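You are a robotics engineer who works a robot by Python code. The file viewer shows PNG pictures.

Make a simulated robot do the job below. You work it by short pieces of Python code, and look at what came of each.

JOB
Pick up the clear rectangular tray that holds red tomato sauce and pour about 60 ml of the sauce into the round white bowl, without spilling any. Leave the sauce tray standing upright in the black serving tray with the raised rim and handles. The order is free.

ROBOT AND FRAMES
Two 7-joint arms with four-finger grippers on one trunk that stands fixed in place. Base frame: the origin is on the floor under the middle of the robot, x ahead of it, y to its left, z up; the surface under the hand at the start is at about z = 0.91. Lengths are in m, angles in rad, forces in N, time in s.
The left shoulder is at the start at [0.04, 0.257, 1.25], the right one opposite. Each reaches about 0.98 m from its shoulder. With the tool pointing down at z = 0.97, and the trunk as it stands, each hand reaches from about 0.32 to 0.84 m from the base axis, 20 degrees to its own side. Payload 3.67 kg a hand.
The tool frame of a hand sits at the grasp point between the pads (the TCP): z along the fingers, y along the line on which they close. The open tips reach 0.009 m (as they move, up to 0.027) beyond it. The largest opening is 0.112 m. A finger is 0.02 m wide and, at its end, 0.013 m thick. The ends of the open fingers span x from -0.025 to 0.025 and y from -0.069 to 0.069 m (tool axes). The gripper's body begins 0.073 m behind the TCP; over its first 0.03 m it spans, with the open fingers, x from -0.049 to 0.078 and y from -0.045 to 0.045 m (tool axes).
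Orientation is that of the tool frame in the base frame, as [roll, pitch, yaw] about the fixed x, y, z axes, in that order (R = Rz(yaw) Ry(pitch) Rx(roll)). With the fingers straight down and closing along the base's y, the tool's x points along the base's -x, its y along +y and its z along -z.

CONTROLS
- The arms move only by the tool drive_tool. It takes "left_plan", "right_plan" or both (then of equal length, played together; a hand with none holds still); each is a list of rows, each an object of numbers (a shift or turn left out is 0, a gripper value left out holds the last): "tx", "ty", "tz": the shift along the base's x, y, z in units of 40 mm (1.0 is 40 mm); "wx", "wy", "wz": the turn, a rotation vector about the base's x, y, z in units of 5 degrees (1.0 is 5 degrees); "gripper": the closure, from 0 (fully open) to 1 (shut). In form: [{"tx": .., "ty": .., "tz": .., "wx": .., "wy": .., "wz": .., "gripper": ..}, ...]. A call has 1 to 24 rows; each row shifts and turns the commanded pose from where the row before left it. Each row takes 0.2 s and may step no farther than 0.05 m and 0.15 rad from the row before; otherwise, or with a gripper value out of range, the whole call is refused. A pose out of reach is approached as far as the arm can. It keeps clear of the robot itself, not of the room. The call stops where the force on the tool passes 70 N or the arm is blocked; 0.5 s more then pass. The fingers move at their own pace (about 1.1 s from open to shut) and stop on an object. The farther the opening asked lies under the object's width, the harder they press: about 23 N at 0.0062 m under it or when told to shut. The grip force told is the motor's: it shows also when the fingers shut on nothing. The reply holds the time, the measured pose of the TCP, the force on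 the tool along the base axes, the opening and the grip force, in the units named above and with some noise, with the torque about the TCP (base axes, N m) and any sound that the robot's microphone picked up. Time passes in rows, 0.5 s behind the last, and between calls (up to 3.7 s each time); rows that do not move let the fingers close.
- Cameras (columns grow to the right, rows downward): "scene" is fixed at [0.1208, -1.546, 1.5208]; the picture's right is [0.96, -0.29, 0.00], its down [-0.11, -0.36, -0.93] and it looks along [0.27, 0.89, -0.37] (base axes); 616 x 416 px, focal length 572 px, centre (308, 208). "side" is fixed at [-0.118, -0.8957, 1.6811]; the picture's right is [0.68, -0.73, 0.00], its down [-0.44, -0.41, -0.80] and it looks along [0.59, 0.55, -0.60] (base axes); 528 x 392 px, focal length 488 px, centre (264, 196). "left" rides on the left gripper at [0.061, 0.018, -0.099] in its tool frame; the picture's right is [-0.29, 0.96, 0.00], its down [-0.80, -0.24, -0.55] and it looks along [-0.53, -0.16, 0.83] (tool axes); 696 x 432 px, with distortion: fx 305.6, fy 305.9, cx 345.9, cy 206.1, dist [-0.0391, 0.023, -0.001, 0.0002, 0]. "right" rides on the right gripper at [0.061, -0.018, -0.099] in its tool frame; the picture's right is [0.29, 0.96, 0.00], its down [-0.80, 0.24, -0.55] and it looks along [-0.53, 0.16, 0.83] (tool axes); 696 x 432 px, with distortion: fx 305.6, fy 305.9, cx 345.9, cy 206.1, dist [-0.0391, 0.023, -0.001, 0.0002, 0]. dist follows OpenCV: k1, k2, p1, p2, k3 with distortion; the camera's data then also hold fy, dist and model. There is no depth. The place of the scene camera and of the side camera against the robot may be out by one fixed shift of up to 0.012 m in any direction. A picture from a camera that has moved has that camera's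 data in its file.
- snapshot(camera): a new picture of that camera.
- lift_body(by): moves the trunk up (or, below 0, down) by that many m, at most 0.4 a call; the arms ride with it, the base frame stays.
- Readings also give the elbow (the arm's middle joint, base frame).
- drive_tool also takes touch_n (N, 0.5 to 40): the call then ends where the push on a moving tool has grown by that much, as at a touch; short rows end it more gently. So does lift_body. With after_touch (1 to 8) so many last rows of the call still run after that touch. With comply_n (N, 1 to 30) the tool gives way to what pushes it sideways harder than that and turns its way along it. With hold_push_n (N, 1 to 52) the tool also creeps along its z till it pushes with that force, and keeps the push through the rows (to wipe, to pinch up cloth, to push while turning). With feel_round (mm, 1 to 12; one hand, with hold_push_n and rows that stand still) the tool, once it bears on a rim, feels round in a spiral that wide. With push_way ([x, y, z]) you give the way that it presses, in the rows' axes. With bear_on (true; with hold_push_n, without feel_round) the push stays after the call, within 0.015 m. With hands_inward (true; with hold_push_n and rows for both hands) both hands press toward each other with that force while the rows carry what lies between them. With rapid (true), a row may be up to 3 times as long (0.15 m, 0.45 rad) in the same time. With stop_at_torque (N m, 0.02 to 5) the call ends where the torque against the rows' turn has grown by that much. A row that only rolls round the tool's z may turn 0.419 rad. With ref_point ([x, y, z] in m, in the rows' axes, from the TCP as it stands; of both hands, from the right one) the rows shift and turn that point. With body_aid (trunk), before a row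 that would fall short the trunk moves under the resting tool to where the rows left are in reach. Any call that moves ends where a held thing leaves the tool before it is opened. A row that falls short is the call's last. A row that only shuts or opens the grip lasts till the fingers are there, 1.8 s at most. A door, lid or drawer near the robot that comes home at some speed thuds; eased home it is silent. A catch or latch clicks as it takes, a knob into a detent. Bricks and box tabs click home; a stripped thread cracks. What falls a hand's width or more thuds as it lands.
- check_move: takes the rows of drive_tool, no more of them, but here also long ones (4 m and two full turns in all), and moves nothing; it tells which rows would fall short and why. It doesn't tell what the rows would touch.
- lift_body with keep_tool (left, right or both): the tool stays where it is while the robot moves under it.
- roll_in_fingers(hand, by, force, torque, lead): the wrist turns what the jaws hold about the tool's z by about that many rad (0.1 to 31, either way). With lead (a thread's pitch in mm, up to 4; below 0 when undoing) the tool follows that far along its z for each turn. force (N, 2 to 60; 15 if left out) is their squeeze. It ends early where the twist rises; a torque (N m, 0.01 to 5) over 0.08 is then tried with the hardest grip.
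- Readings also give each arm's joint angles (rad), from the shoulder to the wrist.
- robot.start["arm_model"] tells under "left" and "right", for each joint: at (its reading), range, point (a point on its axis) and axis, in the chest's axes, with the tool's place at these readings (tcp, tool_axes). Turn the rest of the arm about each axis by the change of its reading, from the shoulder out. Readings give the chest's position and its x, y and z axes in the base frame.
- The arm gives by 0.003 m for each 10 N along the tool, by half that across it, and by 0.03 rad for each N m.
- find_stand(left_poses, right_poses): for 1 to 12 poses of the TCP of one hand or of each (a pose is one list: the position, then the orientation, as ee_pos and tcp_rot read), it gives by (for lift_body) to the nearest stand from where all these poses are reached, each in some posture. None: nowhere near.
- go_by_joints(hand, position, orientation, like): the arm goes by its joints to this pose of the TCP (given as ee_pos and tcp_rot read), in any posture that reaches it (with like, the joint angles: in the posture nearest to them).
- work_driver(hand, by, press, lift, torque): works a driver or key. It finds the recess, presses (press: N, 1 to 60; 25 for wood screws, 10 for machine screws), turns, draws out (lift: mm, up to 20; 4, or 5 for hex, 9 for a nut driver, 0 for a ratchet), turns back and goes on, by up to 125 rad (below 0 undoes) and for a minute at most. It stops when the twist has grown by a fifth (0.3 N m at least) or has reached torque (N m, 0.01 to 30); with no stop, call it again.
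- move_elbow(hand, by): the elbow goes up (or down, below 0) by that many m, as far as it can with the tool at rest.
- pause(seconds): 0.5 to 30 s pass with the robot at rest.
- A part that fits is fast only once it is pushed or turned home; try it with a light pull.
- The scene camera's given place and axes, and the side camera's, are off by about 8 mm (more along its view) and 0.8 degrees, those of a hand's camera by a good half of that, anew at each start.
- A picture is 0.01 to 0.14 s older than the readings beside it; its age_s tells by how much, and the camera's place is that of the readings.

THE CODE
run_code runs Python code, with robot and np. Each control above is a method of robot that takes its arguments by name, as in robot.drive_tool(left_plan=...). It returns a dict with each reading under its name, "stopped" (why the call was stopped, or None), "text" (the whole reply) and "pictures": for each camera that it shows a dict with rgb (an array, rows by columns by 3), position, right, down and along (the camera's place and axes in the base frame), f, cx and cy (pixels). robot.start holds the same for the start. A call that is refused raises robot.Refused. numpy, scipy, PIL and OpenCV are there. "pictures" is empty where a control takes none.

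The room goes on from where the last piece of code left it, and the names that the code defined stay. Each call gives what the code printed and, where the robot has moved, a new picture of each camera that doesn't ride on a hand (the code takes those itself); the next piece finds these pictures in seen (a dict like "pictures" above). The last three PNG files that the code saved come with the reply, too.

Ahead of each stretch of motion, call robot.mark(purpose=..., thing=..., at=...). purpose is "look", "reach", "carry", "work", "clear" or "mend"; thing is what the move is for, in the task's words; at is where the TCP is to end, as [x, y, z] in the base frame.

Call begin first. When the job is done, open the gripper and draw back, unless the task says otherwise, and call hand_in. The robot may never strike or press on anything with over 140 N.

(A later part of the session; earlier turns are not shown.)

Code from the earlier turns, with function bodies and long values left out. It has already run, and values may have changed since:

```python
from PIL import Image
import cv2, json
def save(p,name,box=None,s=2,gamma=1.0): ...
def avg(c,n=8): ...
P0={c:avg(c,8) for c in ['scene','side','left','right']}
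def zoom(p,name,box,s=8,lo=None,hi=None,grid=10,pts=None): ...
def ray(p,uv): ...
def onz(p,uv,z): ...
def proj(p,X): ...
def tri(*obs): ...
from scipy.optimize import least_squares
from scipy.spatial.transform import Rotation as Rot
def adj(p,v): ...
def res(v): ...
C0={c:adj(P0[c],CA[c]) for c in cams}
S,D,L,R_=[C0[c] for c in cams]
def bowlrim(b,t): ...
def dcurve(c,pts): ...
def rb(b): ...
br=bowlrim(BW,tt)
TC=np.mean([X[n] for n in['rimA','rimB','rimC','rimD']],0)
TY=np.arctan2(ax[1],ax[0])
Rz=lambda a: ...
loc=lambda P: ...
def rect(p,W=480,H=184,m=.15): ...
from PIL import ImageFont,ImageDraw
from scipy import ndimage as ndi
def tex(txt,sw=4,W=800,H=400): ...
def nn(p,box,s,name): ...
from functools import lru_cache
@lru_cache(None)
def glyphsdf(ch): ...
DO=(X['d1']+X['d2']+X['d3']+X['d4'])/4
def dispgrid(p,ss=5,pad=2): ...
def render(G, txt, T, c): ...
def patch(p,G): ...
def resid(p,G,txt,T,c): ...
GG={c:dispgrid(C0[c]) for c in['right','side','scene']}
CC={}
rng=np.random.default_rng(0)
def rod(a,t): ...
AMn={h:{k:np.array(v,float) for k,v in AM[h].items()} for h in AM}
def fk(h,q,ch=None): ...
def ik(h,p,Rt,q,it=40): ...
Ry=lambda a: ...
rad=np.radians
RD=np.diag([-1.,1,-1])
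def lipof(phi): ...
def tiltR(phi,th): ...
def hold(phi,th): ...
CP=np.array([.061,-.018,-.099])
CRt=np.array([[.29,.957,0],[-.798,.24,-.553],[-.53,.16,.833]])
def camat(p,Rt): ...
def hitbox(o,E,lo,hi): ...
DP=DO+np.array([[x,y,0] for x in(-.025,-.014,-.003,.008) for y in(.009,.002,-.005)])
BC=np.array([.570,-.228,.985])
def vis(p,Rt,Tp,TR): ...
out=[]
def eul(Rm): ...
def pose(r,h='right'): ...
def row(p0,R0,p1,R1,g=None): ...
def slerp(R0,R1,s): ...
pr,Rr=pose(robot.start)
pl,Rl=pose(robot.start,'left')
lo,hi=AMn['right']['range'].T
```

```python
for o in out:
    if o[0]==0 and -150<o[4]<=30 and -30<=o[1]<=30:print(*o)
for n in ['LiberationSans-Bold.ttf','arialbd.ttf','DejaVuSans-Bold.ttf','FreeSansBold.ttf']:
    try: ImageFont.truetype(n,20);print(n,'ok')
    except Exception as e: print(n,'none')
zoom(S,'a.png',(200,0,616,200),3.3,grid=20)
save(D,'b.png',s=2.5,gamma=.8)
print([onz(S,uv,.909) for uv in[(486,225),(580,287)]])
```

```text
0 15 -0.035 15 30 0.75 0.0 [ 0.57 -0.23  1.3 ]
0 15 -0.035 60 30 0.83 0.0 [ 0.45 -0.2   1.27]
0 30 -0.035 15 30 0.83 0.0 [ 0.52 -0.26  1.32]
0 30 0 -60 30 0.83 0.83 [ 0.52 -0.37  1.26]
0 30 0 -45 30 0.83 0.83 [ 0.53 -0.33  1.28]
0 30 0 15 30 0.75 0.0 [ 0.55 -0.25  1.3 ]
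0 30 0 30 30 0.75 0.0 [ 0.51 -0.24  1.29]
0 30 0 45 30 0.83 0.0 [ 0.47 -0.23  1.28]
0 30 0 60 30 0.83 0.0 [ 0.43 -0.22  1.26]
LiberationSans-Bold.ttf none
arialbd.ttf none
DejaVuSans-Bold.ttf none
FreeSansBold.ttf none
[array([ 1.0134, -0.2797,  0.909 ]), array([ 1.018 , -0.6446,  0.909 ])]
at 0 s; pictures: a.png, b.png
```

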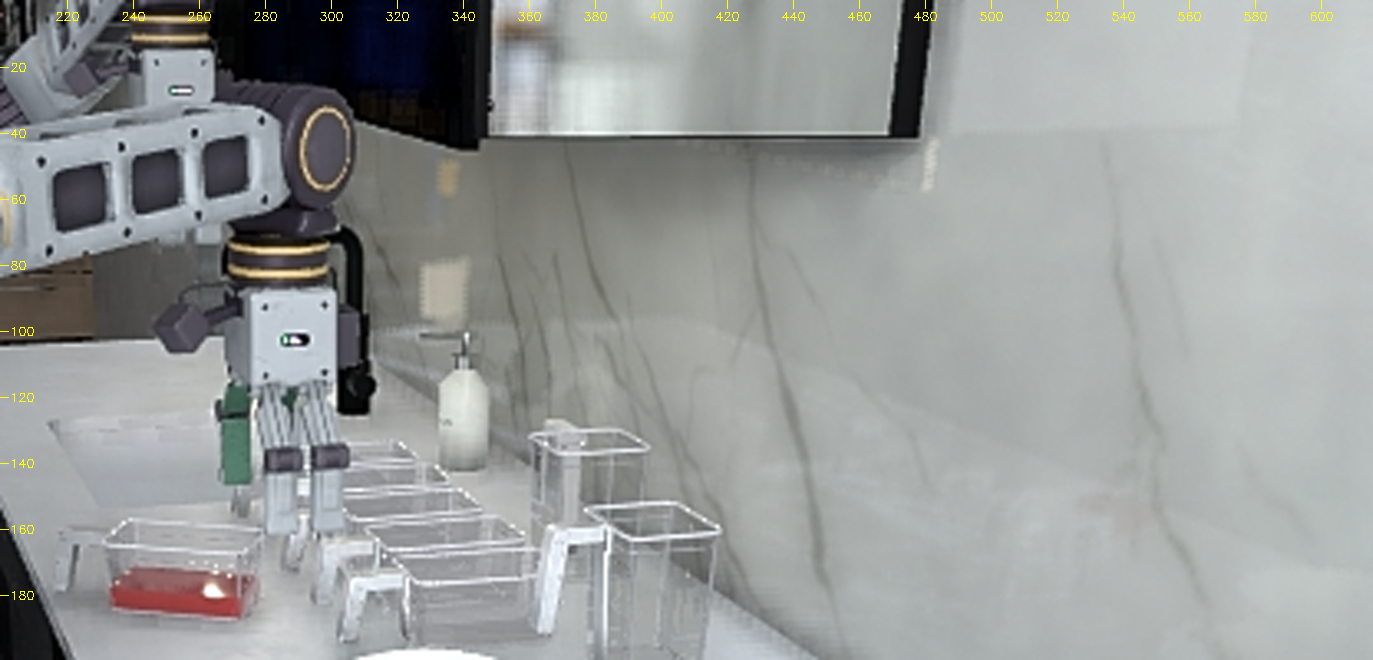

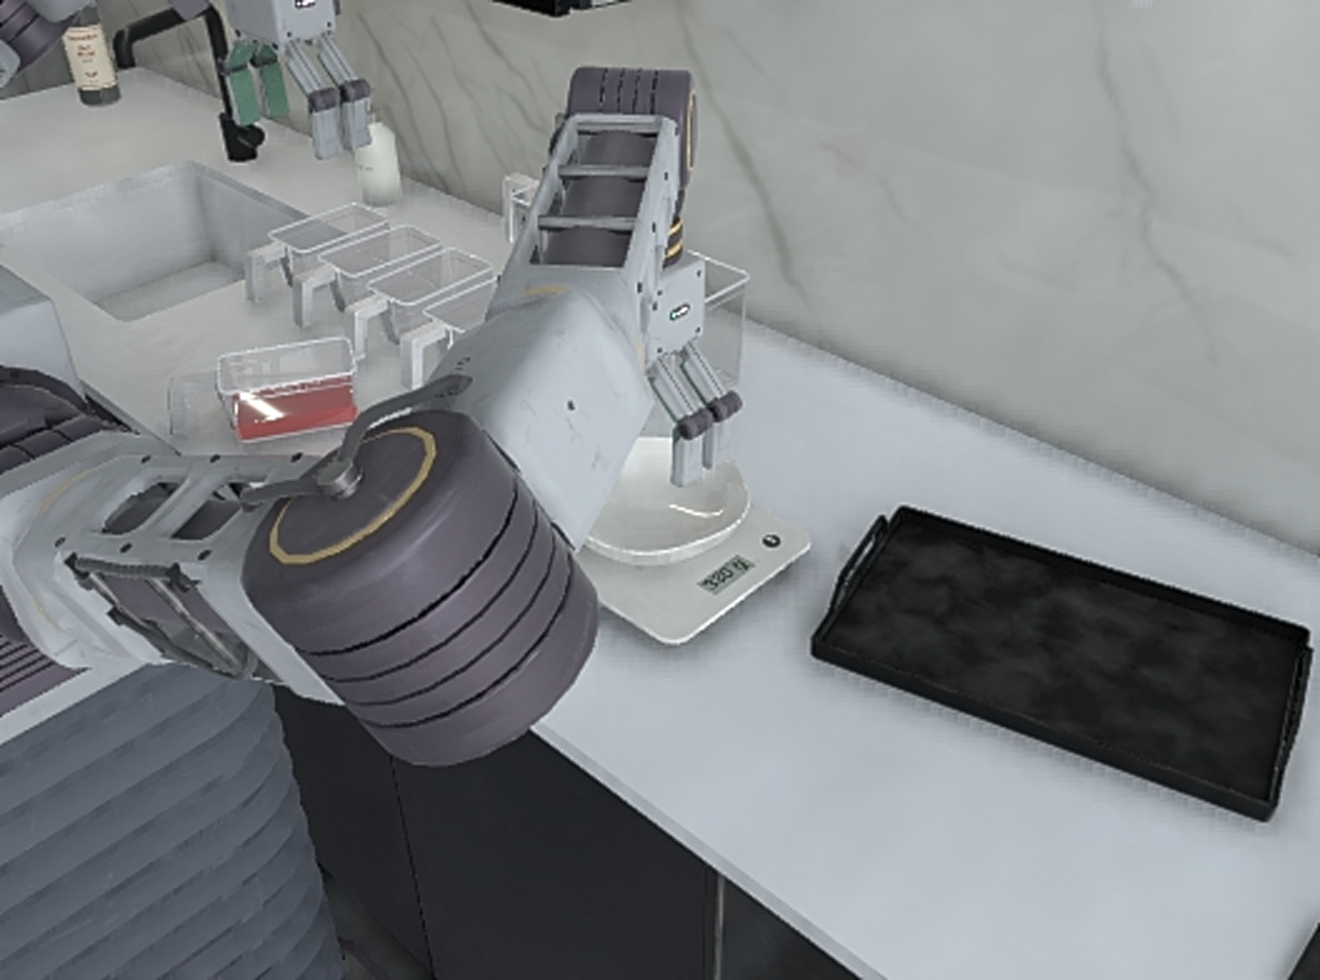

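```python
print('cabinet',tri((S,(344,45)),(D,(223,6))),tri((S,(338,45)),(D,(220,6))))
def render(G,txt,T,c):
    g=G['g'];ss=G['ss']
    a=g[...,0]*(1+c[2])+g[...,1]*c[3]+c[0];b=g[...,1]*(1+c[5])+g[...,0]*c[4]+c[1]
    d=np.full(a.shape,99.)
    for ch,x in list(zip(txt,T[0]+T[1]*np.arange(3)))+[('g',T[6])]:
        sx,sy,by=(T[3],T[4],T[2]) if ch!='g' else T[9:12]
        d=np.minimum(d,ndi.map_coordinates(glyphsdf(ch),[(b-by)/sy+200,(a-x)/sx+120],order=1,cval=99))
    ink=1/(1+np.exp(np.clip((d-T[5]-c[8])/1.5,-30,30)))
    bg=1/(1+np.exp(np.clip(np.maximum(abs(a-c[11])-T[7],abs(b-c[12])-T[8])/.3,-30,30)))
    cols=[]
    for k,(im,s) in enumerate(((ink,c[6]),(bg,c[7]))):
        im=cv2.GaussianBlur(im,(21,21),abs(s)*ss+1e-3,sigmaY=abs(s+c[10])*ss+1e-3)[ss//2::ss,ss//2::ss]
        if k==0: im=im+c[9]*im*(1-im)
        cols+=[im,cv2.GaussianBlur(im,(0,0),1.0)]
    bb=b[ss//2::ss,ss//2::ss]
    cols+=[np.ones_like(bb),cols[2]*bb/10]
    return np.dstack(cols)
# Arial-like bold digits as centre lines (units of 1/1000 em, y up, x from the digit's middle)
from scipy.interpolate import splprep,splev
SK={'0':[[(0,650),(105,585),(155,430),(158,280),(105,110),(0,45),(-105,110),(-158,280),(-155,430),(-105,585),(0,650)]],
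'1':[[(25,635),(25,50)],[(-160,545),(15,645)],[(-165,50),(200,50)]],
'2':[[(-165,530),(-105,615),(0,645),(115,605),(160,505),(110,385),(-30,260),(-140,150),(-185,55)],[(-185,55),(185,55)]],
'3':[[(-165,545),(-100,620),(0,645),(110,612),(155,520),(105,405),(-15,352)],[(-15,352),(115,305),(172,195),(120,80),(0,43),(-115,72),(-180,155)]],
'4':[[(115,640),(115,50)],[(90,640),(-205,195)],[(-205,195),(220,195)]],
'5':[[(160,637),(-135,637)],[(-135,637),(-155,350)],[(-155,350),(-70,385),(20,400),(130,350),(178,230),(125,90),(0,43),(-110,70),(-172,145)]],
'6':[[(160,570),(100,628),(15,645),(-100,585),(-165,420),(-165,240),(-105,90),(5,45),(120,90),(172,220),(125,355),(15,400),(-90,360),(-165,250)]],
'7':[[(-185,635),(185,635)],[(185,620),(60,420),(-20,230),(-45,50)]],
'8':[[(0,360),(110,410),(152,515),(110,615),(0,650),(-110,615),(-152,515),(-110,410),(0,360)],[(0,360),(125,310),(175,195),(125,80),(0,40),(-125,80),(-175,195),(-125,310),(0,360)]]}
SK['9']=[[(-x,690-y) for x,y in SK['6'][0]]]
SK['g']=[[(165,480),(170,200),(165,0),(110,-125),(0,-162),(-100,-142),(-160,-95)],[(165,300),(90,440),(-20,485),(-140,430),(-192,270),(-140,105),(-20,55),(90,100),(165,240)]]
@lru_cache(None)
def glyphsdf(ch):
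    im=np.zeros((300,240),np.uint8)
    for s in SK[ch]:
        s=np.array(s,float)
        if len(s)>2: s=np.array(splev(np.linspace(0,1,100),splprep(s.T,s=0,k=min(3,len(s)-1))[0])).T
        cv2.polylines(im,[np.round(np.c_[120+s[:,0]*.16,200-s[:,1]*.16]).astype(np.int32)],False,1,1)
    return (ndi.distance_transform_edt(im==0,sampling=(1.2,1))-9).astype(np.float32)
T1=np.r_[-20.4,11.3,4.7,.127,.127,0,19.5,30,11.8,.127,.127,4.7]
xs=np.r_[1,1,.03,.03,.03,.03,.1,.1,1,.3,.1,1,1]
def rall(v):
    r=[resid(C0[c],GG[c],'330',v[:12],v[12+13*i:25+13*i]) for i,c in enumerate(['right','side','scene'])]
    pr_=[(v[12+13*i:25+13*i]/xs)[[0,1,2,3,4,5,8,9,10,11,12]]*(10 if i==0 else 3) for i in range(3)]
    return np.concatenate(r+pr_)
v0=np.r_[T1,np.r_[-.5,0,0,0,0,0,.6,.5,np.zeros(5)],np.r_[CC['side'][:8],np.zeros(5)],np.r_[CC['scene'][:8],np.zeros(5)]]
f=least_squares(rall,v0,x_scale=np.r_[1,1,1,.01,.01,1,1,1,1,.01,.01,1,xs,xs,xs],max_nfev=40)
T=f.x[:12];print(T)
for i,c in enumerate(['right','side','scene']):
    CC[c]=f.x[12+13*i:25+13*i];print(c,CC[c])
    print(sorted((round(float(resid(C0[c],GG[c],str(n),T,CC[c]).std()),2),n) for n in range(320,420))[:8])
ims=[]
for c in['side','scene']:
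    G=GG[c];y=patch(C0[c],G);m=y.copy();m[G['mask']]+=resid(C0[c],G,'330',T,CC[c])
    ims.append(cv2.resize(np.hstack([y,m,128+2*(m-y)]),(1300,int(1300/3/y.shape[1]*y.shape[0])),interpolation=cv2.INTER_NEAREST))
Image.fromarray(np.vstack(ims).clip(0,255).astype(np.uint8)).save('a.png')
```

```text
cabinet (array([ 0.6675, -0.0274,  1.3743]), [array([-0.3,  0.7]), array([ 0.3, -0.9])]) (array([ 0.6476, -0.0379,  1.3779]), [array([ 0.1, -0.1]), array([-0. ,  0.2])])
[-20.3362  11.1694   5.209    0.1324   0.1282   0.3103  19.3006  29.8254  12.2295   0.1323   0.1289   5.3194]
right [-0.4633  0.3424 -0.0025 -0.0004  0.0093  0.0227  0.5937  0.4882 -0.3943  0.177   0.0127  0.092   0.2554]
[(4.27, 330), (5.76, 339), (5.87, 336), (5.96, 338), (6.34, 380), (6.64, 320), (6.76, 390), (6.77, 335)]
side [ 0.109   0.6081  0.0002 -0.0126 -0.0023  0.033   0.2192  0.2656  3.5993 -0.1167 -0.0543  0.126   0.4327]
[(7.29, 330), (8.11, 336), (8.61, 335), (8.83, 338), (9.26, 380), (9.67, 390), (9.77, 339), (9.85, 386)]
scene [ 0.4456 -0.5661  0.     -0.0032  0.0025  0.04    0.5299  0.4401  0.7814  0.0607 -0.1732  0.0707  0.3056]
[(3.74, 330), (4.32, 335), (4.36, 339), (4.38, 336), (4.62, 338), (4.7, 390), (4.97, 320), (5.0, 333)]
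at 0 s; pictures: a.png
```

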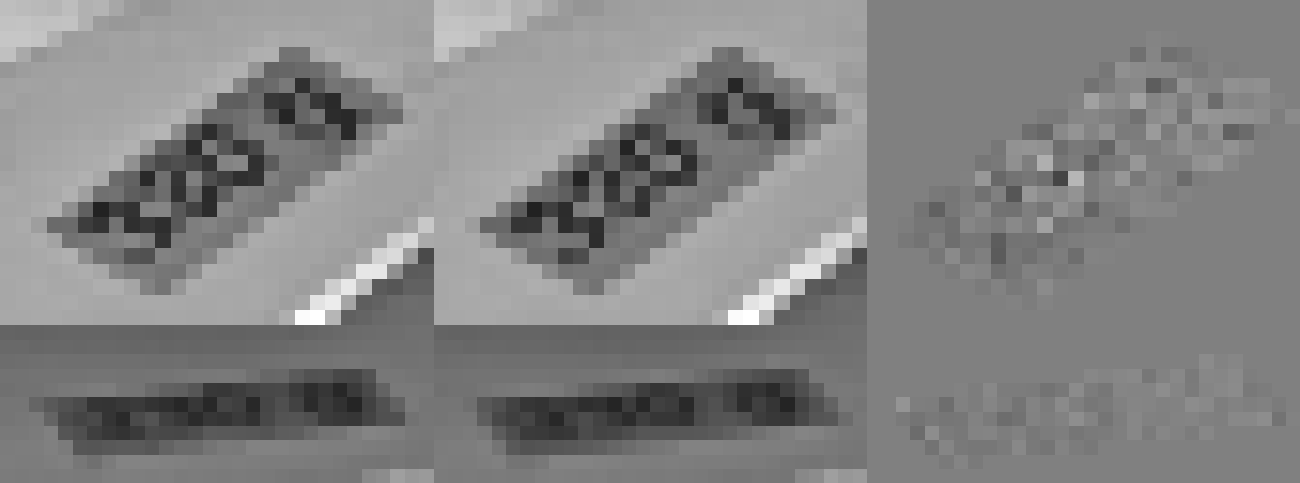

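```python
DP=DO+np.array([[x,y,0] for x in(-.013,-.006,0,.007) for y in(.009,.005,0,-.005)])
def raygap(q,cam):
    pts=fk('right',q)[2];o=cam['position'];d=DO-o;d/=np.linalg.norm(d);best=9
    for a,b,r0,r1 in((pts[1],pts[3],.07,.07),(pts[3],pts[3],.095,.095),(pts[3],pts[5],.075,.055)):
        for s in np.linspace(0,1,8):
            P=a+s*(b-a)-o;best=min(best,np.linalg.norm(P-(P@d)*d)-(r0+s*(r1-r0)))
    return best
qg=np.array([1.5,-.3,-1.69,1.23,-1.9,1.6,-1.1])
for al,gu in((15,0),(22,0),(22,-.02)):
  Gp=np.array([gu,0,.058]);GR=Ry(rad(-al))@RD
  for phi in(-60,-45,-30,30,45,60):
    th={0:47,15:41,30:38,45:38,60:40}[abs(phi)]
    for psi in(-30,-10,5,20):
        TR=Rz(rad(psi))@tiltR(rad(phi),rad(th));lp=np.array([.56,-.25,1.04]);Tp=lp-TR@lipof(rad(phi));p=Tp+TR@Gp;Rt=TR@GR
        pg=TC+Rz(TY)@Gp;Rg=Rz(TY)@GR;q=qg
        for s in np.linspace(0,1,8):q,e=ik('right',pg+s*(p-pg),slerp(Rg,Rt,s),q)
        pts=fk('right',q)[2]
        print(al,gu,phi,psi,np.round(vis(p,Rt,Tp,TR),2),q.round(2),round(e,3),pts[3].round(2),pts[5].round(2),round(raygap(q,D),3))
```

```text
7  1.22] [ 0.54 -0.35  1.26] -0.031
15 0 -45 -30 [0. 0.] [ 1.34  1.14 -1.26  1.97 -1.31  1.3  -1.76] 0.0 [ 0.21 -0.56  1.22] [ 0.51 -0.3   1.27] -0.023
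15 0 -45 -10 [0. 0.] [ 1.34  1.13 -1.25  1.9  -1.19  1.45 -2.14] 0.0 [ 0.22 -0.56  1.22] [ 0.53 -0.31  1.27] -0.027
15 0 -45 5 [0. 0.] [ 1.36  1.1  -1.27  1.84 -1.14  1.58 -2.41] 0.0 [ 0.23 -0.56  1.22] [ 0.54 -0.32  1.27] -0.032
15 0 -45 20 [0.19 0.19] [ 1.38  1.06 -1.29  1.77 -1.12  1.71 -2.66] 0.0 [ 0.24 -0.55  1.22] [ 0.56 -0.32  1.27] -0.039
15 0 -30 -30 [0. 0.] [ 1.35  1.04 -1.24  1.85 -1.26  1.49 -1.77] 0.0 [ 0.24 -0.54  1.22] [ 0.54 -0.28  1.28] -0.04
15 0 -30 -10 [0. 0.] [ 1.38  1.02 -1.26  1.81 -1.19  1.63 -2.11] 0.0 [ 0.25 -0.54  1.22] [ 0.56 -0.29  1.28] -0.045
15 0 -30 5 [0. 0.] [ 1.4   1.   -1.29  1.77 -1.18  1.74 -2.36] 0.0 [ 0.26 -0.53  1.22] [ 0.57 -0.29  1.28] -0.05
15 0 -30 20 [0. 0.] [ 1.43  0.98 -1.33  1.73 -1.19  1.85 -2.61] 0.0 [ 0.26 -0.53  1.23] [ 0.58 -0.28  1.28] -0.054
15 0 30 -30 [0. 0.] [ 1.69  0.85 -1.65  1.71 -1.24  1.95 -1.76] 0.0 [ 0.3  -0.5   1.28] [ 0.58 -0.22  1.28] -0.025
15 0 30 -10 [0. 0.] [ 1.85  0.84 -1.85  1.75 -1.29  1.92 -2.12] 0.0 [ 0.29 -0.5   1.31] [ 0.57 -0.21  1.28] -0.003
15 0 30 5 [0.12 0.  ] [ 1.89  0.85 -1.89  1.79 -1.39  1.91 -2.38] 0.0 [ 0.29 -0.5   1.32] [ 0.56 -0.21  1.28] -0.001
15 0 30 20 [0.38 0.  ] [ 1.8   0.89 -1.77  1.83 -1.56  1.95 -2.64] 0.0 [ 0.28 -0.51  1.3 ] [ 0.55 -0.21  1.28] -0.022
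15 0 45 -30 [0. 0.] [ 1.81  0.77 -1.82  1.72 -1.27  1.96 -1.74] 0.0 [ 0.31 -0.48  1.31] [ 0.57 -0.18  1.27] 0.01
15 0 45 -10 [0. 0.] [ 1.87  0.81 -1.88  1.81 -1.41  1.95 -2.07] 0.0 [ 0.3  -0.49  1.32] [ 0.55 -0.18  1.27] 0.01
15 0 45 5 [0.06 0.  ] [ 1.9   0.84 -1.9   1.88 -1.53  1.92 -2.32] 0.0 [ 0.29 -0.5   1.32] [ 0.53 -0.19  1.27] 0.003
15 0 45 20 [0.31 0.  ] [ 1.82  0.91 -1.81  1.94 -1.7   1.92 -2.58] 0.0 [ 0.28 -0.51  1.3 ] [ 0.52 -0.19  1.27] -0.023
15 0 60 -30 [0. 0.] [ 1.95  0.67 -2.01  1.74 -1.28  1.93 -1.72] 0.0 [ 0.32 -0.45  1.34] [ 0.56 -0.15  1.26] 0.057
15 0 60 -10 [0. 0.] [ 1.99  0.73 -2.04  1.88 -1.47  1.91 -2.02] 0.0 [ 0.3  -0.47  1.35] [ 0.53 -0.15  1.26] 0.045
15 0 60 5 [0. 0.] [ 1.91  0.83 -1.94  1.97 -1.67  1.93 -2.25] 0.0 [ 0.29 -0.49  1.33] [ 0.5  -0.16  1.26] 0.008
15 0 60 20 [0.31 0.  ] [ 1.82  0.93 -1.82  2.05 -1.87  1.91 -2.53] 0.0 [ 0.27 -0.52  1.3 ] [ 0.48 -0.18  1.26] -0.028
22 0 -60 -30 [0. 0.] [ 1.45  1.27 -1.42  2.17 -1.55  1.03 -1.61] 0.0 [ 0.18 -0.58  1.24] [ 0.45 -0.29  1.26] -0.008
22 0 -60 -10 [0. 0.] [ 1.42  1.3  -1.38  2.09 -1.28  1.12 -2.12] 0.0 [ 0.17 -0.59  1.24] [ 0.47 -0.33  1.26] -0.009
22 0 -60 5 [0.44 0.44] [ 1.4   1.28 -1.36  2.01 -1.14  1.25 -2.45] 0.0 [ 0.17 -0.58  1.23] [ 0.49 -0.35  1.26] -0.019
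22 0 -60 20 [0.94 0.94] [ 1.4   1.24 -1.35  1.9  -1.06  1.41 -2.74] 0.0 [ 0.18 -0.58  1.23] [ 0.52 -0.36  1.26] -0.029
22 0 -45 -30 [0. 0.] [ 1.43  1.17 -1.35  2.05 -1.42  1.24 -1.67] 0.0 [ 0.21 -0.57  1.23] [ 0.49 -0.28  1.28] -0.027
22 0 -45 -10 [0. 0.] [ 1.42  1.18 -1.34  1.99 -1.26  1.34 -2.09] 0.0 [ 0.2  -0.57  1.23] [ 0.5  -0.31  1.28] -0.023
22 0 -45 5 [0.06 0.06] [ 1.43  1.17 -1.34  1.93 -1.18  1.45 -2.39] 0.0 [ 0.21 -0.57  1.23] [ 0.52 -0.32  1.28] -0.026
22 0 -45 20 [0.12 0.12] [ 1.44  1.14 -1.36  1.86 -1.14  1.57 -2.66] 0.0 [ 0.21 -0.56  1.23] [ 0.54 -0.33  1.28] -0.033
22 0 -30 -30 [0. 0.] [ 1.43  1.07 -1.32  1.93 -1.35  1.43 -1.7 ] 0.0 [ 0.24 -0.55  1.23] [ 0.52 -0.27  1.29] -0.044
22 0 -30 -10 [0. 0.] [ 1.44  1.07 -1.33  1.9  -1.26  1.53 -2.07] 0.0 [ 0.24 -0.55  1.23] [ 0.53 -0.28  1.29] -0.044
22 0 -30 5 [0. 0.] [ 1.46  1.07 -1.36  1.86 -1.22  1.62 -2.34] 0.0 [ 0.24 -0.55  1.23] [ 0.54 -0.29  1.29] -0.047
22 0 -30 20 [0. 0.] [ 1.49  1.05 -1.38  1.82 -1.21  1.72 -2.61] 0.0 [ 0.24 -0.55  1.24] [ 0.55 -0.29  1.29] -0.051
22 0 30 -30 [0. 0.] [ 1.7   0.87 -1.64  1.79 -1.34  1.93 -1.74] 0.0 [ 0.29 -0.5   1.28] [ 0.56 -0.21  1.29] -0.028
22 0 30 -10 [0. 0.] [ 1.77  0.9  -1.72  1.84 -1.43  1.92 -2.09] 0.0 [ 0.28 -0.51  1.29] [ 0.54 -0.21  1.29] -0.026
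22 0 30 5 [0.19 0.  ] [ 1.7   0.93 -1.63  1.88 -1.57  1.96 -2.36] 0.0 [ 0.27 -0.52  1.28] [ 0.53 -0.21  1.29] -0.042
22 0 30 20 [0.5 0. ] [ 1.74  0.96 -1.68  1.91 -1.64  1.9  -2.64] 0.0 [ 0.26 -0.53  1.28] [ 0.53 -0.22  1.29] -0.042
22 0 45 -30 [0. 0.] [ 1.84  0.79 -1.83  1.8  -1.36  1.93 -1.72] 0.0 [ 0.3  -0.48  1.31] [ 0.55 -0.17  1.28] 0.01
22 0 45 -10 [0. 0.] [ 1.8   0.86 -1.78  1.9  -1.54  1.95 -2.05] 0.0 [ 0.29 -0.5   1.3 ] [ 0.52 -0.18  1.28] -0.012
22 0 45 5 [0.12 0.  ] [ 1.76  0.92 -1.72  1.97 -1.68  1.94 -2.32] 0.0 [ 0.28 -0.52  1.29] [ 0.51 -0.19  1.28] -0.033
22 0 45 20 [0.44 0.  ] [ 1.81  0.98 -1.77  2.02 -1.77  1.85 -2.59] 0.0 [ 0.26 -0.53  1.3 ] [ 0.49 -0.2   1.28] -0.039
22 0 60 -30 [0. 0.] [ 1.96  0.68 -2.    1.82 -1.38  1.92 -1.7 ] 0.0 [ 0.32 -0.46  1.35] [ 0.54 -0.13  1.26] 0.055
22 0 60 -10 [0. 0.] [ 1.92  0.79 -1.94  1.97 -1.61  1.92 -2.  ] 0.0 [ 0.3  -0.49  1.33] [ 0.5  -0.15  1.26] 0.019
22 0 60 5 [0.06 0.  ] [ 1.83  0.9  -1.82  2.06 -1.81  1.93 -2.26] 0.0 [ 0.28 -0.51  1.3 ] [ 0.48 -0.17  1.26] -0.021
22 0 60 20 [0.5 0. ] [ 1.89  0.99 -1.89  2.13 -1.92  1.8  -2.52] 0.0 [ 0.25 -0.53  1.31] [ 0.46 -0.19  1.26] -0.034
22 -0.02 -60 -30 [0. 0.] [ 1.28  1.27 -1.22  2.23 -1.59  1.09 -1.56] 0.0 [ 0.17 -0.58  1.22] [ 0.43 -0.28  1.27] 0.006
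22 -0.02 -60 -10 [0. 0.] [ 1.25  1.33 -1.19  2.15 -1.3   1.16 -2.08] 0.0 [ 0.15 -0.59  1.22] [ 0.45 -0.32  1.27] -0.001
22 -0.02 -60 5 [0. 0.] [ 1.25  1.32 -1.18  2.06 -1.16  1.28 -2.43] 0.0 [ 0.15 -0.59  1.22] [ 0.47 -0.35  1.27] -0.011
22 -0.02 -60 20 [0.56 0.56] [ 1.26  1.28 -1.18  1.96 -1.08  1.45 -2.72] 0.0 [ 0.17 -0.58  1.22] [ 0.5  -0.37  1.27] -0.025
22 -0.02 -45 -30 [0. 0.] [ 1.27  1.16 -1.15  2.11 -1.47  1.31 -1.62] 0.0 [ 0.2  -0.57  1.21] [ 0.47 -0.28  1.28] -0.012
22 -0.02 -45 -10 [0. 0.] [ 1.27  1.2  -1.15  2.05 -1.29  1.39 -2.05] 0.0 [ 0.19 -0.57  1.22] [ 0.48 -0.31  1.28] -0.011
22 -0.02 -45 5 [0. 0.] [ 1.29  1.2  -1.16  1.99 -1.21  1.5  -2.35] 0.0 [ 0.19 -0.57  1.22] [ 0.5  -0.32  1.28] -0.017
22 -0.02 -45 20 [0. 0.] [ 1.31  1.18 -1.19  1.91 -1.16  1.63 -2.64] 0.0 [ 0.2  -0.57  1.22] [ 0.52 -0.34  1.28] -0.023
22 -0.02 -30 -30 [0. 0.] [ 1.28  1.05 -1.12  1.98 -1.4   1.51 -1.64] 0.0 [ 0.24 -0.55  1.21] [ 0.51 -0.26  1.3 ] -0.03
22 -0.02 -30 -10 [0. 0.] [ 1.3   1.08 -1.15  1.95 -1.29  1.6  -2.02] 0.0 [ 0.23 -0.55  1.21] [ 0.51 -0.28  1.3 ] -0.029
22 -0.02 -30 5 [0. 0.] [ 1.33  1.08 -1.17  1.91 -1.25  1.69 -2.3 ] 0.0 [ 0.23 -0.55  1.22] [ 0.52 -0.29  1.3 ] -0.031
22 -0.02 -30 20 [0. 0.] [ 1.36  1.08 -1.21  1.87 -1.23  1.79 -2.58] 0.0 [ 0.23 -0.55  1.22] [ 0.54 -0.3   1.3 ] -0.036
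22 -0.02 30 -30 [0. 0.] [ 1.7   0.87 -1.61  1.83 -1.31  1.95 -1.69] 0.0 [ 0.29 -0.5   1.28] [ 0.55 -0.2   1.3 ] -0.028
22 -0.02 30 -10 [0. 0.] [ 1.76  0.92 -1.68  1.9  -1.41  1.95 -2.05] 0.0 [ 0.28 -0.52  1.29] [ 0.53 -0.2   1.3 ] -0.031
22 -0.02 30 5 [0.31 0.  ] [ 1.78  0.96 -1.69  1.94 -1.51  1.94 -2.33] 0.0 [ 0.26 -0.53  1.29] [ 0.52 -0.21  1.3 ] -0.038
22 -0.02 30 20 [0.56 0.  ] [ 1.72  1.   -1.63  1.97 -1.64  1.94 -2.63] 0.0 [ 0.25 -0.54  1.28] [ 0.51 -0.23  1.3 ] -0.05
22 -0.02 45 -30 [0. 0.] [ 1.83  0.79 -1.79  1.84 -1.34  1.95 -1.67] 0.0 [ 0.3  -0.48  1.31] [ 0.54 -0.16  1.28] 0.009
22 -0.02 45 -10 [0. 0.] [ 1.84  0.87 -1.79  1.96 -1.5   1.96 -2.01] 0.0 [ 0.28 -0.5   1.31] [ 0.51 -0.17  1.28] -0.011
22 -0.02 45 5 [0.25 0.  ] [ 1.79  0.95 -1.72  2.03 -1.65  1.96 -2.29] 0.0 [ 0.27 -0.52  1.29] [ 0.49 -0.19  1.28] -0.034
22 -0.02 45 20 [0.56 0.  ] [ 1.69  1.03 -1.62  2.08 -1.81  1.94 -2.59] 0.0 [ 0.25 -0.54  1.27] [ 0.47 -0.21  1.28] -0.053
22 -0.02 60 -30 [0. 0.] [ 1.94  0.69 -1.95  1.86 -1.37  1.95 -1.64] 0.0 [ 0.32 -0.46  1.34] [ 0.52 -0.12  1.27] 0.05
22 -0.02 60 -10 [0. 0.] [ 1.96  0.8  -1.95  2.02 -1.57  1.93 -1.96] 0.0 [ 0.29 -0.49  1.34] [ 0.48 -0.14  1.27] 0.022
22 -0.02 60 5 [0.12 0.  ] [ 1.87  0.92 -1.85  2.12 -1.78  1.93 -2.23] 0.0 [ 0.27 -0.52  1.31] [ 0.46 -0.17  1.27] -0.021
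22 -0.02 60 20 [0.62 0.  ] [ 1.77  1.05 -1.74  2.19 -1.96  1.89 -2.54] 0.0 [ 0.24 -0.54  1.28] [ 0.44 -0.2   1.27] -0.051
at 0 s; pictures: none, as the robot has not moved
```

```python
DP=DO+np.array([[x,y,0] for x in(-.025,-.013,-.003,.008) for y in(.009,.005,0,-.005)])
res_=[]
for al in(17,20,23):
 for gu in(0,.008,.016):
  Gp=np.array([gu,0,.058]);GR=Ry(rad(-al))@RD
  for phi,ths in((-60,(34,38,43)),(-65,(36,40,45)),(-70,(38,43,48))):
    for psi in(15,20,25):
      for lp in([.565,-.23],[.555,-.24],[.57,-.245],[.55,-.225]):
        vs=[]
        for th in ths:
            TR=Rz(rad(psi))@tiltR(rad(phi),rad(th));Tp=np.r_[lp,1.04]-TR@lipof(rad(phi));p=Tp+TR@Gp;Rt=TR@GR;vs.append(vis(p,Rt,Tp,TR)[1])
        res_.append((np.mean(vs),al,gu,phi,psi,lp,np.round(vs,2)))
res_.sort(key=lambda r:-r[0])
for r in res_[:45]:print(*r)
for tgt in([.42,.50,1.36],[.42,.55,1.32],[.40,.58,1.25]):
    print(tgt,robot.check_move(left_plan=[row(pl,Rl,np.array(tgt),Rl)])['text'])
    q=AMn['left']['at']
    for s in np.linspace(0,1,20):q,e=ik('left',pl+s*(tgt-pl),Rl,q)
    print(q.round(2),e,fk('left',q)[2][[3,5]].round(2).tolist())
```

```text
0.8541666666666666 23 0 -60 25 [0.57, -0.245] [0.88 0.94 0.75]
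0.8333333333333334 20 0 -60 25 [0.57, -0.245] [0.81 0.94 0.75]
0.7916666666666666 17 0 -60 25 [0.57, -0.245] [0.81 0.88 0.69]
0.75 23 0 -60 20 [0.57, -0.245] [0.81 0.81 0.62]
0.75 23 0.008 -60 25 [0.57, -0.245] [0.81 0.88 0.56]
0.7291666666666666 20 0 -60 20 [0.57, -0.245] [0.75 0.81 0.62]
0.7083333333333334 17 0 -60 20 [0.57, -0.245] [0.75 0.81 0.56]
0.7083333333333334 20 0.008 -60 25 [0.57, -0.245] [0.81 0.81 0.5 ]
0.7083333333333334 23 0 -60 25 [0.555, -0.24] [0.94 0.75 0.44]
0.6875 17 0.008 -60 25 [0.57, -0.245] [0.81 0.75 0.5 ]
0.6875 23 0 -65 25 [0.57, -0.245] [0.94 0.69 0.44]
0.6666666666666666 20 0 -60 25 [0.555, -0.24] [0.88 0.75 0.38]
0.6666666666666666 20 0 -65 25 [0.57, -0.245] [0.94 0.69 0.38]
0.6458333333333334 17 0 -65 25 [0.57, -0.245] [0.94 0.62 0.38]
0.6458333333333334 20 0 -60 15 [0.57, -0.245] [0.69 0.69 0.56]
0.6458333333333334 23 0 -60 15 [0.57, -0.245] [0.69 0.69 0.56]
0.625 23 0.008 -60 20 [0.57, -0.245] [0.75 0.81 0.31]
0.5833333333333334 23 0 -60 20 [0.555, -0.24] [0.81 0.56 0.38]
0.5833333333333334 23 0 -65 20 [0.57, -0.245] [0.81 0.69 0.25]
0.5833333333333334 23 0.016 -60 25 [0.57, -0.245] [0.81 0.56 0.38]
0.5625 17 0 -60 15 [0.57, -0.245] [0.69 0.69 0.31]
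0.5625 17 0 -60 25 [0.555, -0.24] [0.81 0.56 0.31]
0.5625 20 0 -60 20 [0.555, -0.24] [0.81 0.56 0.31]
0.5625 20 0.008 -60 20 [0.57, -0.245] [0.69 0.69 0.31]
0.5416666666666666 17 0 -60 20 [0.555, -0.24] [0.81 0.56 0.25]
0.5416666666666666 20 0 -65 20 [0.57, -0.245] [0.81 0.62 0.19]
0.5416666666666666 20 0.016 -60 25 [0.57, -0.245] [0.75 0.56 0.31]
0.5416666666666666 23 0 -60 15 [0.555, -0.24] [0.69 0.62 0.31]
0.5208333333333334 17 0.008 -60 20 [0.57, -0.245] [0.69 0.56 0.31]
0.5208333333333334 17 0.016 -60 25 [0.57, -0.245] [0.69 0.56 0.31]
0.5 23 0.008 -60 20 [0.555, -0.24] [0.81 0.56 0.12]
0.4791666666666667 17 0 -65 20 [0.57, -0.245] [0.75 0.5  0.19]
0.4791666666666667 23 0 -65 15 [0.57, -0.245] [0.75 0.5  0.19]
0.4791666666666667 23 0.008 -60 15 [0.57, -0.245] [0.62 0.56 0.25]
0.4583333333333333 20 0 -60 15 [0.555, -0.24] [0.62 0.44 0.31]
0.4583333333333333 20 0.008 -65 25 [0.57, -0.245] [0.69 0.5  0.19]
0.4583333333333333 20 0.016 -60 20 [0.57, -0.245] [0.69 0.44 0.25]
0.4583333333333333 23 0.008 -60 25 [0.555, -0.24] [0.75 0.44 0.19]
0.4583333333333333 23 0.008 -65 25 [0.57, -0.245] [0.75 0.44 0.19]
0.4583333333333333 23 0.016 -60 20 [0.57, -0.245] [0.69 0.44 0.25]
0.4375 17 0.016 -60 20 [0.57, -0.245] [0.69 0.44 0.19]
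0.4375 20 0.008 -60 15 [0.57, -0.245] [0.62 0.5  0.19]
0.4375 20 0.008 -60 25 [0.555, -0.24] [0.69 0.44 0.19]
0.4166666666666667 17 0 -60 15 [0.555, -0.24] [0.62 0.44 0.19]
0.4166666666666667 17 0.008 -60 15 [0.57, -0.245] [0.62 0.44 0.19]
[0.42, 0.5, 1.36] left hand would fall short: row 1 (row 1: joint 1, 6 at its end (1 is at the shoulder); short by 0.057 m and 0.0 rad; another posture of the arm reaches the last pose; with body_aid the robot looks for a place from which the rows are in reach)
[ 2.92  1.18 -2.43  1.6   2.01 -1.96  0.31] 0.0416391163886866 [[0.1, 0.57, 1.39], [0.45, 0.49, 1.57]]
[0.42, 0.55, 1.32] left hand would fall short: row 1 (row 1: joint 1, 6 at its end (1 is at the shoulder); short by 0.08 m and 0.0 rad; another posture of the arm reaches the last pose; with body_aid the robot looks for a place from which the rows are in reach)
[ 2.91  1.27 -2.47  1.57  1.89 -1.96  0.2 ] 0.042314374144564765 [[0.09, 0.59, 1.36], [0.46, 0.55, 1.53]]
[0.4, 0.58, 1.25] left hand would fall short: row 1 (row 1: joint 1, 6 at its end (1 is at the shoulder); short by 0.116 m and 0.0 rad; another posture of the arm reaches the last pose; with body_aid the robot looks for a place from which the rows are in reach)
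[ 2.92  1.46 -2.5   1.65  1.73 -1.96  0.17] 0.04982171206497901 [[0.08, 0.6, 1.3], [0.45, 0.58, 1.46]]
at 0 s; pictures: scene, side
```

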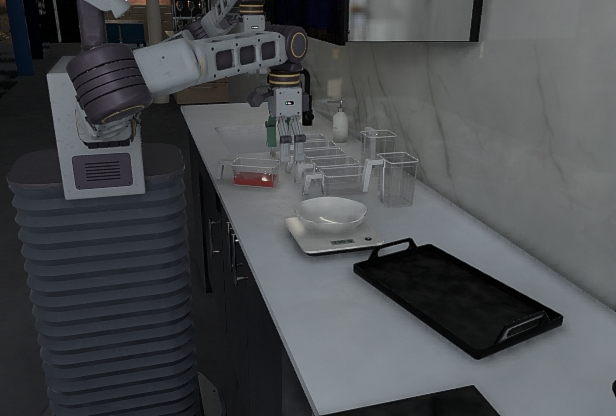

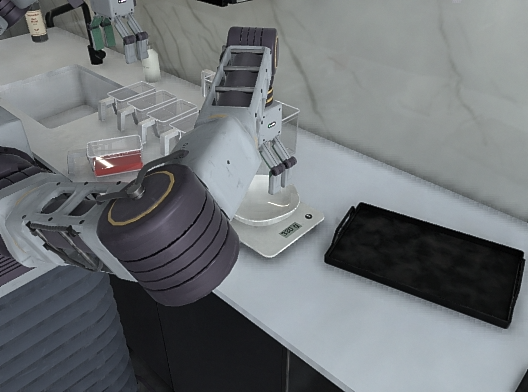

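```python
import itertools
def synth(p,Rt,Tp,TR,label=''):
    c=camat(p,Rt);im=np.full((432,696,3),150,np.uint8)
    def poly(P,col,fill=True):
        h=cv2.convexHull(np.clip(proj(c,P),-3000,3000).astype(np.int32))
        cv2.fillPoly(im,[h],col) if fill else cv2.polylines(im,[h],True,col,1)
    poly(DO+np.array([[x,y,0] for x in(-.03,.03) for y in(-.012,.012)]),(90,160,90))
    poly(DO+np.array([[x,y,0] for x in(-.014,.008) for y in(-.005,.009)]),(0,0,0))
    poly(br,(240,240,240))
    box=lambda lo,hi:np.array(list(itertools.product(*zip(lo,hi))))
    poly(Tp+box([-.073,-.043,.07],[.073,.043,.07])@TR.T,(200,0,0),False);poly(Tp+box([-.067,-.037,0],[.067,.037,0])@TR.T,(200,0,0),False)
    for s in(1,-1):
        for lo,hi in(([-.025,.043,-.03],[.025,.058,.019]),([-.027,.044,-.04],[.027,.067,-.015]),([-.025,.025,-.065],[.025,.055,-.035])):
            poly(p+(box(lo,hi)*[1,s,1])@Rt.T,(60,60,120))
    cv2.putText(im,label,(5,20),0,.6,(255,255,0),1);return im
ims=[]
for al,gu,phi,psi,th,lp in[(20,0,-60,25,36,[.57,-.245,1.04]),(20,0,-60,25,42,[.57,-.245,1.04]),(20,0,-55,25,40,[.57,-.245,1.04]),(20,.008,-55,25,40,[.56,-.25,1.04])]:
    Gp=np.array([gu,0,.058]);GR=Ry(rad(-al))@RD
    TR=Rz(rad(psi))@tiltR(rad(phi),rad(th));Tp=np.r_[lp]-TR@lipof(rad(phi));p=Tp+TR@Gp;Rt=TR@GR
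    ims.append(synth(p,Rt,Tp,TR,str((al,gu,phi,psi,th,lp))))
Image.fromarray(np.vstack([np.hstack(ims[:2]),np.hstack(ims[2:])])).save('a.png')
for tgt,Rt in(([.43,.07,1.47],rod([1,0,0],rad(-25))@Rl),([.43,.12,1.50],rod([1,0,0],rad(-30))@Rl),([.45,.2,1.50],rod([1,0,0],rad(-30))@Ry(rad(-10))@Rl)):
    print(tgt,robot.check_move(left_plan=[row(pl,Rl,np.array(tgt),Rt)])['text'])
    q=AMn['left']['at']
    for s in np.linspace(0,1,20):q,e=ik('left',pl+s*(tgt-pl),slerp(Rl,Rt,s),q)
    print(q.round(2),e,fk('left',q)[2][[3,5]].round(2).tolist())
```

```text
[0.43, 0.07, 1.47] every row is in reach
[ 2.01  0.59 -1.04  1.55  2.18 -1.88  1.33] 8.124013643340285e-05 [[0.31, 0.43, 1.39], [0.43, 0.16, 1.67]]
[0.43, 0.12, 1.5] every row is in reach
[ 2.01  0.68 -0.99  1.52  2.24 -1.91  1.27] 0.00013500579333683622 [[0.3, 0.46, 1.39], [0.43, 0.23, 1.69]]
[0.45, 0.2, 1.5] every row is in reach
[ 2.    0.85 -0.97  1.57  2.13 -1.91  1.15] 0.00019975237354736658 [[0.26, 0.5, 1.37], [0.41, 0.31, 1.69]]
at 0 s; pictures: scene, side, a.png
```

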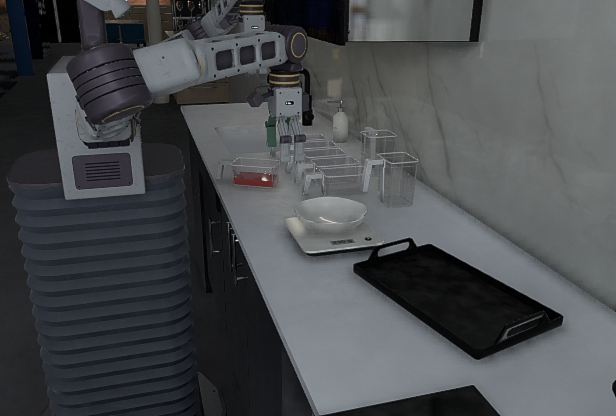

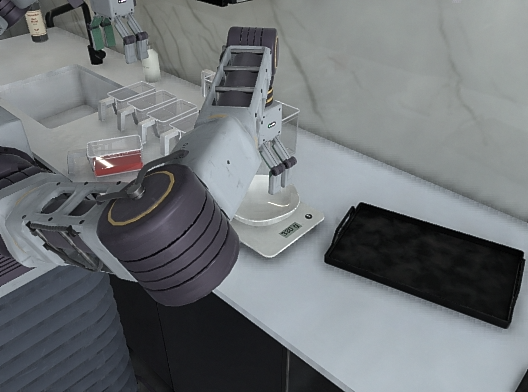

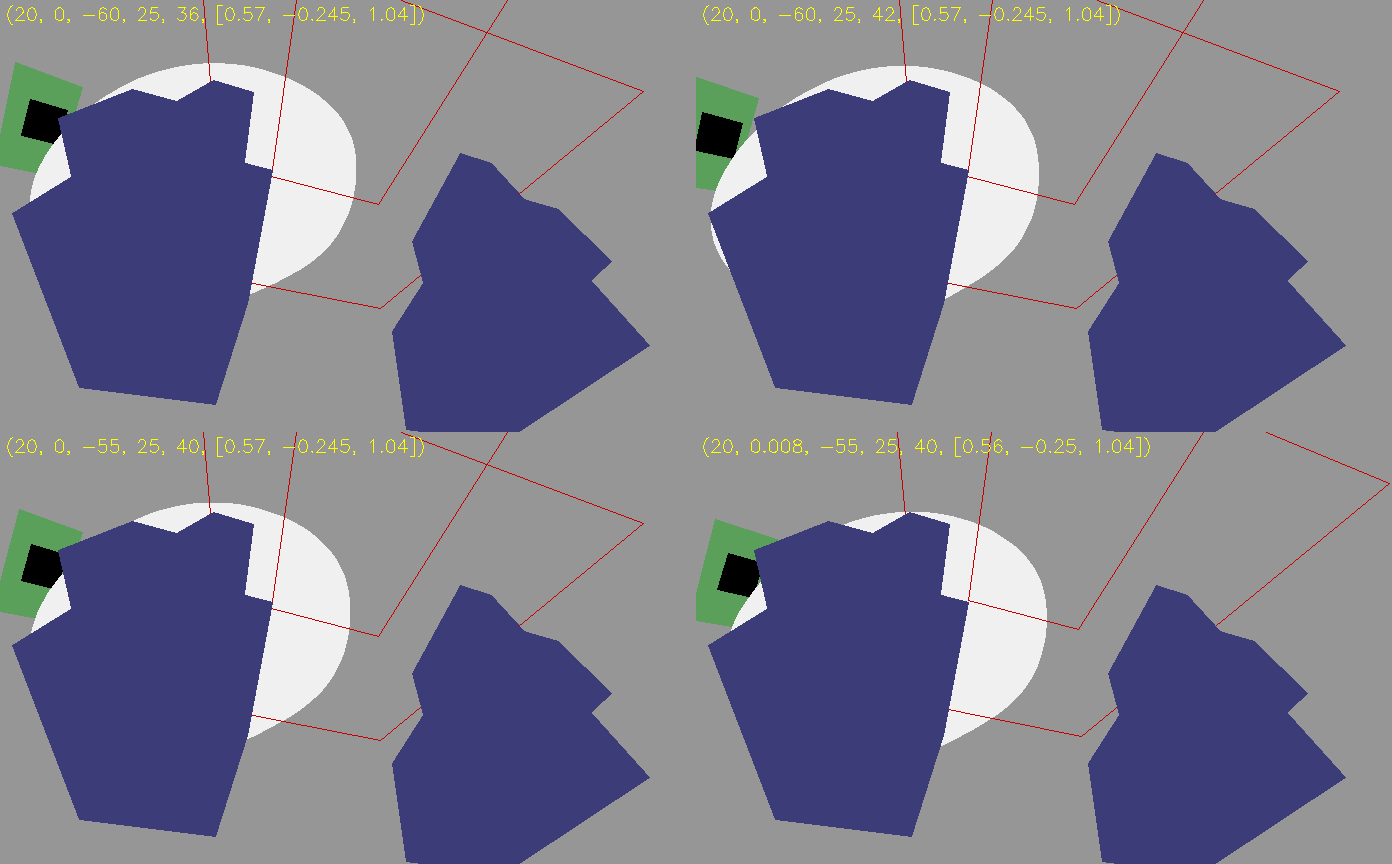

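```python
AL=20;Gp=np.array([0.0,0.0008,.058]);GR=Ry(rad(-AL))@RD
pg=TC+Rz(TY)@Gp;Rg=Rz(TY)@GR;pre=pg+[0,0,.085]
plT=np.array([.45,.2,1.50]);RlT=rod([1,0,0],rad(-30))@Ry(rad(-10))@Rl
for via in([.47,-.3,1.08],[.55,-.3,1.08],[.6,-.25,1.08],[.5,-.35,1.04],[.65,-.3,1.1]):
    via=np.array(via);Rv=slerp(Rr,Rg,.5)
    print(via,robot.check_move(right_plan=[row(pr,Rr,via,Rv),row(via,Rv,pre,Rg),row(pre,Rg,pg,Rg)],left_plan=[row(pl,Rl,plT,RlT),{},{}])['text'])
qp,e=ik('right',pre,Rg,[1.6,-.3,-1.6,1.23,-1.9,1.6,-1.1]);print(qp,e)
q0=AMn['right']['at']
for s in np.linspace(0,1,11):
    P,Rm,pts,_=fk('right',q0+s*(qp-q0));print(round(s,1),P.round(3),Rm[:,2].round(2),pts[3].round(2),pts[5].round(2))
```

```text
[ 0.47 -0.3   1.08] right hand would fall short: row 2, 3 (row 2: joint 1, 2 at its end (1 is at the shoulder); short by 0.311 m and 0.157 rad; another posture of the arm reaches the last pose; with body_aid the robot looks for a place from which the rows are in reach)
[ 0.55 -0.3   1.08] right hand would fall short: row 2, 3 (row 2: joint 1, 2 at its end (1 is at the shoulder); short by 0.328 m and 0.175 rad; another posture of the arm reaches the last pose; with body_aid the robot looks for a place from which the rows are in reach)
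[ 0.6  -0.25  1.08] right hand would fall short: row 2, 3 (row 2: joint 1, 2 at its end (1 is at the shoulder); short by 0.352 m and 0.209 rad; another posture of the arm reaches the last pose; with body_aid the robot looks for a place from which the rows are in reach)
[ 0.5  -0.35  1.04] right hand would fall short: row 2, 3 (row 2: joint 1, 2 at its end (1 is at the shoulder); short by 0.321 m and 0.175 rad; another posture of the arm reaches the last pose; with body_aid the robot looks for a place from which the rows are in reach)
[ 0.65 -0.3   1.1 ] right hand would fall short: row 2, 3 (row 2: joint 1, 2 at its end (1 is at the shoulder); short by 0.374 m and 0.192 rad; another posture of the arm reaches the last pose; with body_aid the robot looks for a place from which the rows are in reach)
[ 1.6182 -0.3146 -1.5854  1.2428 -1.8302  1.7176 -1.1097] 2.6519058202543317e-06
0.0 [ 0.406 -0.366  1.195] [ 0.  0. -1.] [ 0.07 -0.58  1.38] [ 0.4  -0.37  1.42]
0.1 [ 0.429 -0.4    1.169] [ 0.04  0.19 -0.98] [ 0.06 -0.6   1.3 ] [ 0.42 -0.44  1.39]
0.2 [ 0.458 -0.401  1.128] [ 0.05  0.35 -0.94] [ 0.08 -0.61  1.22] [ 0.45 -0.48  1.33]
0.3 [ 0.493 -0.363  1.084] [ 0.02  0.48 -0.88] [ 0.12 -0.59  1.16] [ 0.49 -0.47  1.28]
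0.4 [ 0.528 -0.29   1.052] [-0.05  0.56 -0.83] [ 0.18 -0.55  1.11] [ 0.54 -0.41  1.24]
0.5 [ 0.553 -0.19   1.036] [-0.13  0.57 -0.81] [ 0.25 -0.5   1.09] [ 0.58 -0.32  1.22]
0.6 [ 0.56  -0.079  1.034] [-0.2   0.51 -0.84] [ 0.31 -0.43  1.1 ] [ 0.61 -0.19  1.22]
0.7 [0.548 0.029 1.041] [-0.22  0.38 -0.9 ] [ 0.36 -0.35  1.12] [ 0.6  -0.05  1.24]
0.8 [0.521 0.122 1.047] [-0.15  0.2  -0.97] [ 0.38 -0.27  1.16] [0.55 0.08 1.26]
0.9 [0.491 0.194 1.049] [ 0.03  0.01 -1.  ] [ 0.39 -0.19  1.22] [0.48 0.19 1.27]
1.0 [0.469 0.247 1.052] [ 0.3  -0.16 -0.94] [ 0.36 -0.12  1.26] [0.4  0.28 1.26]
at 0 s; pictures: scene, side
```

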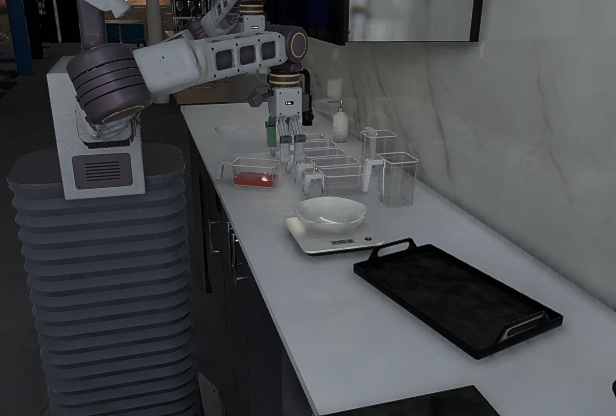

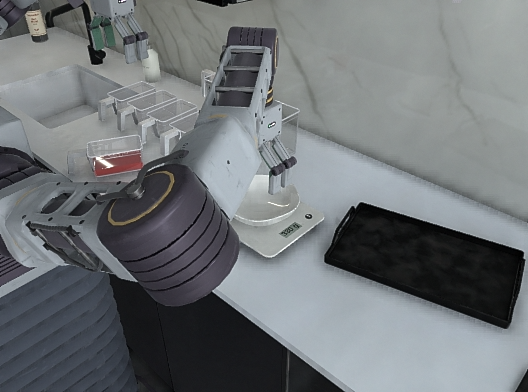

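```python
HB=np.array([[x,y,z] for x in(-.025,.025) for y in(-.08,.08) for z in(.01,-.04)]+[[x,y,-.073] for x in(-.05,.1) for y in(-.045,.045)])
for pe,like in(([.45,.24,1.10],1.6),([.44,.22,1.11],1.6),([.43,.22,1.12],1.7),([.44,.24,1.12],1.75),([.42,.18,1.12],1.7)):
    qp,e=ik('right',np.array(pe),Rg,[like,-.3,-like+.05,1.23,-1.8,1.6,-1.1]);zs=[];cs=[];es=[]
    for s in np.linspace(0,1,41):
        P,Rm,pts,_=fk('right',q0+s*(qp-q0));zs.append((P+HB@Rm.T)[:,2].min());cs.append(np.linalg.norm(np.maximum([.645,-.04,1.372]-pts[5],0)));es.append(pts[3])
    es=np.array(es)
    print(pe,qp.round(2),round(e,4),'low',round(min(zs),3),'cab',round(min(cs),3),es[es[:,2].argmin()].round(2),pts[5].round(2))
```

```text
[0.45, 0.24, 1.1] [ 1.7  -0.29 -1.53  1.31 -1.76  1.77 -1.08] 0.0 low 1.022 cab 0.101 [ 0.27 -0.48  1.1 ] [0.38 0.28 1.31]
[0.44, 0.22, 1.11] [ 1.71 -0.23 -1.52  1.41 -1.74  1.8  -1.04] 0.0001 low 1.034 cab 0.103 [ 0.26 -0.49  1.11] [0.37 0.26 1.32]
[0.43, 0.22, 1.12] [ 1.77 -0.23 -1.54  1.43 -1.67  1.77 -1.01] 0.0001 low 1.047 cab 0.1 [ 0.25 -0.51  1.11] [0.36 0.26 1.33]
[0.44, 0.24, 1.12] [ 1.8  -0.29 -1.56  1.33 -1.65  1.74 -1.06] 0.0001 low 1.044 cab 0.086 [ 0.26 -0.5   1.11] [0.37 0.28 1.33]
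[0.42, 0.18, 1.12] [ 1.77 -0.11 -1.53  1.6  -1.66  1.78 -0.96] 0.0 low 1.057 cab 0.124 [ 0.25 -0.51  1.12] [0.35 0.22 1.33]
at 0 s; pictures: none, as the robot has not moved
```

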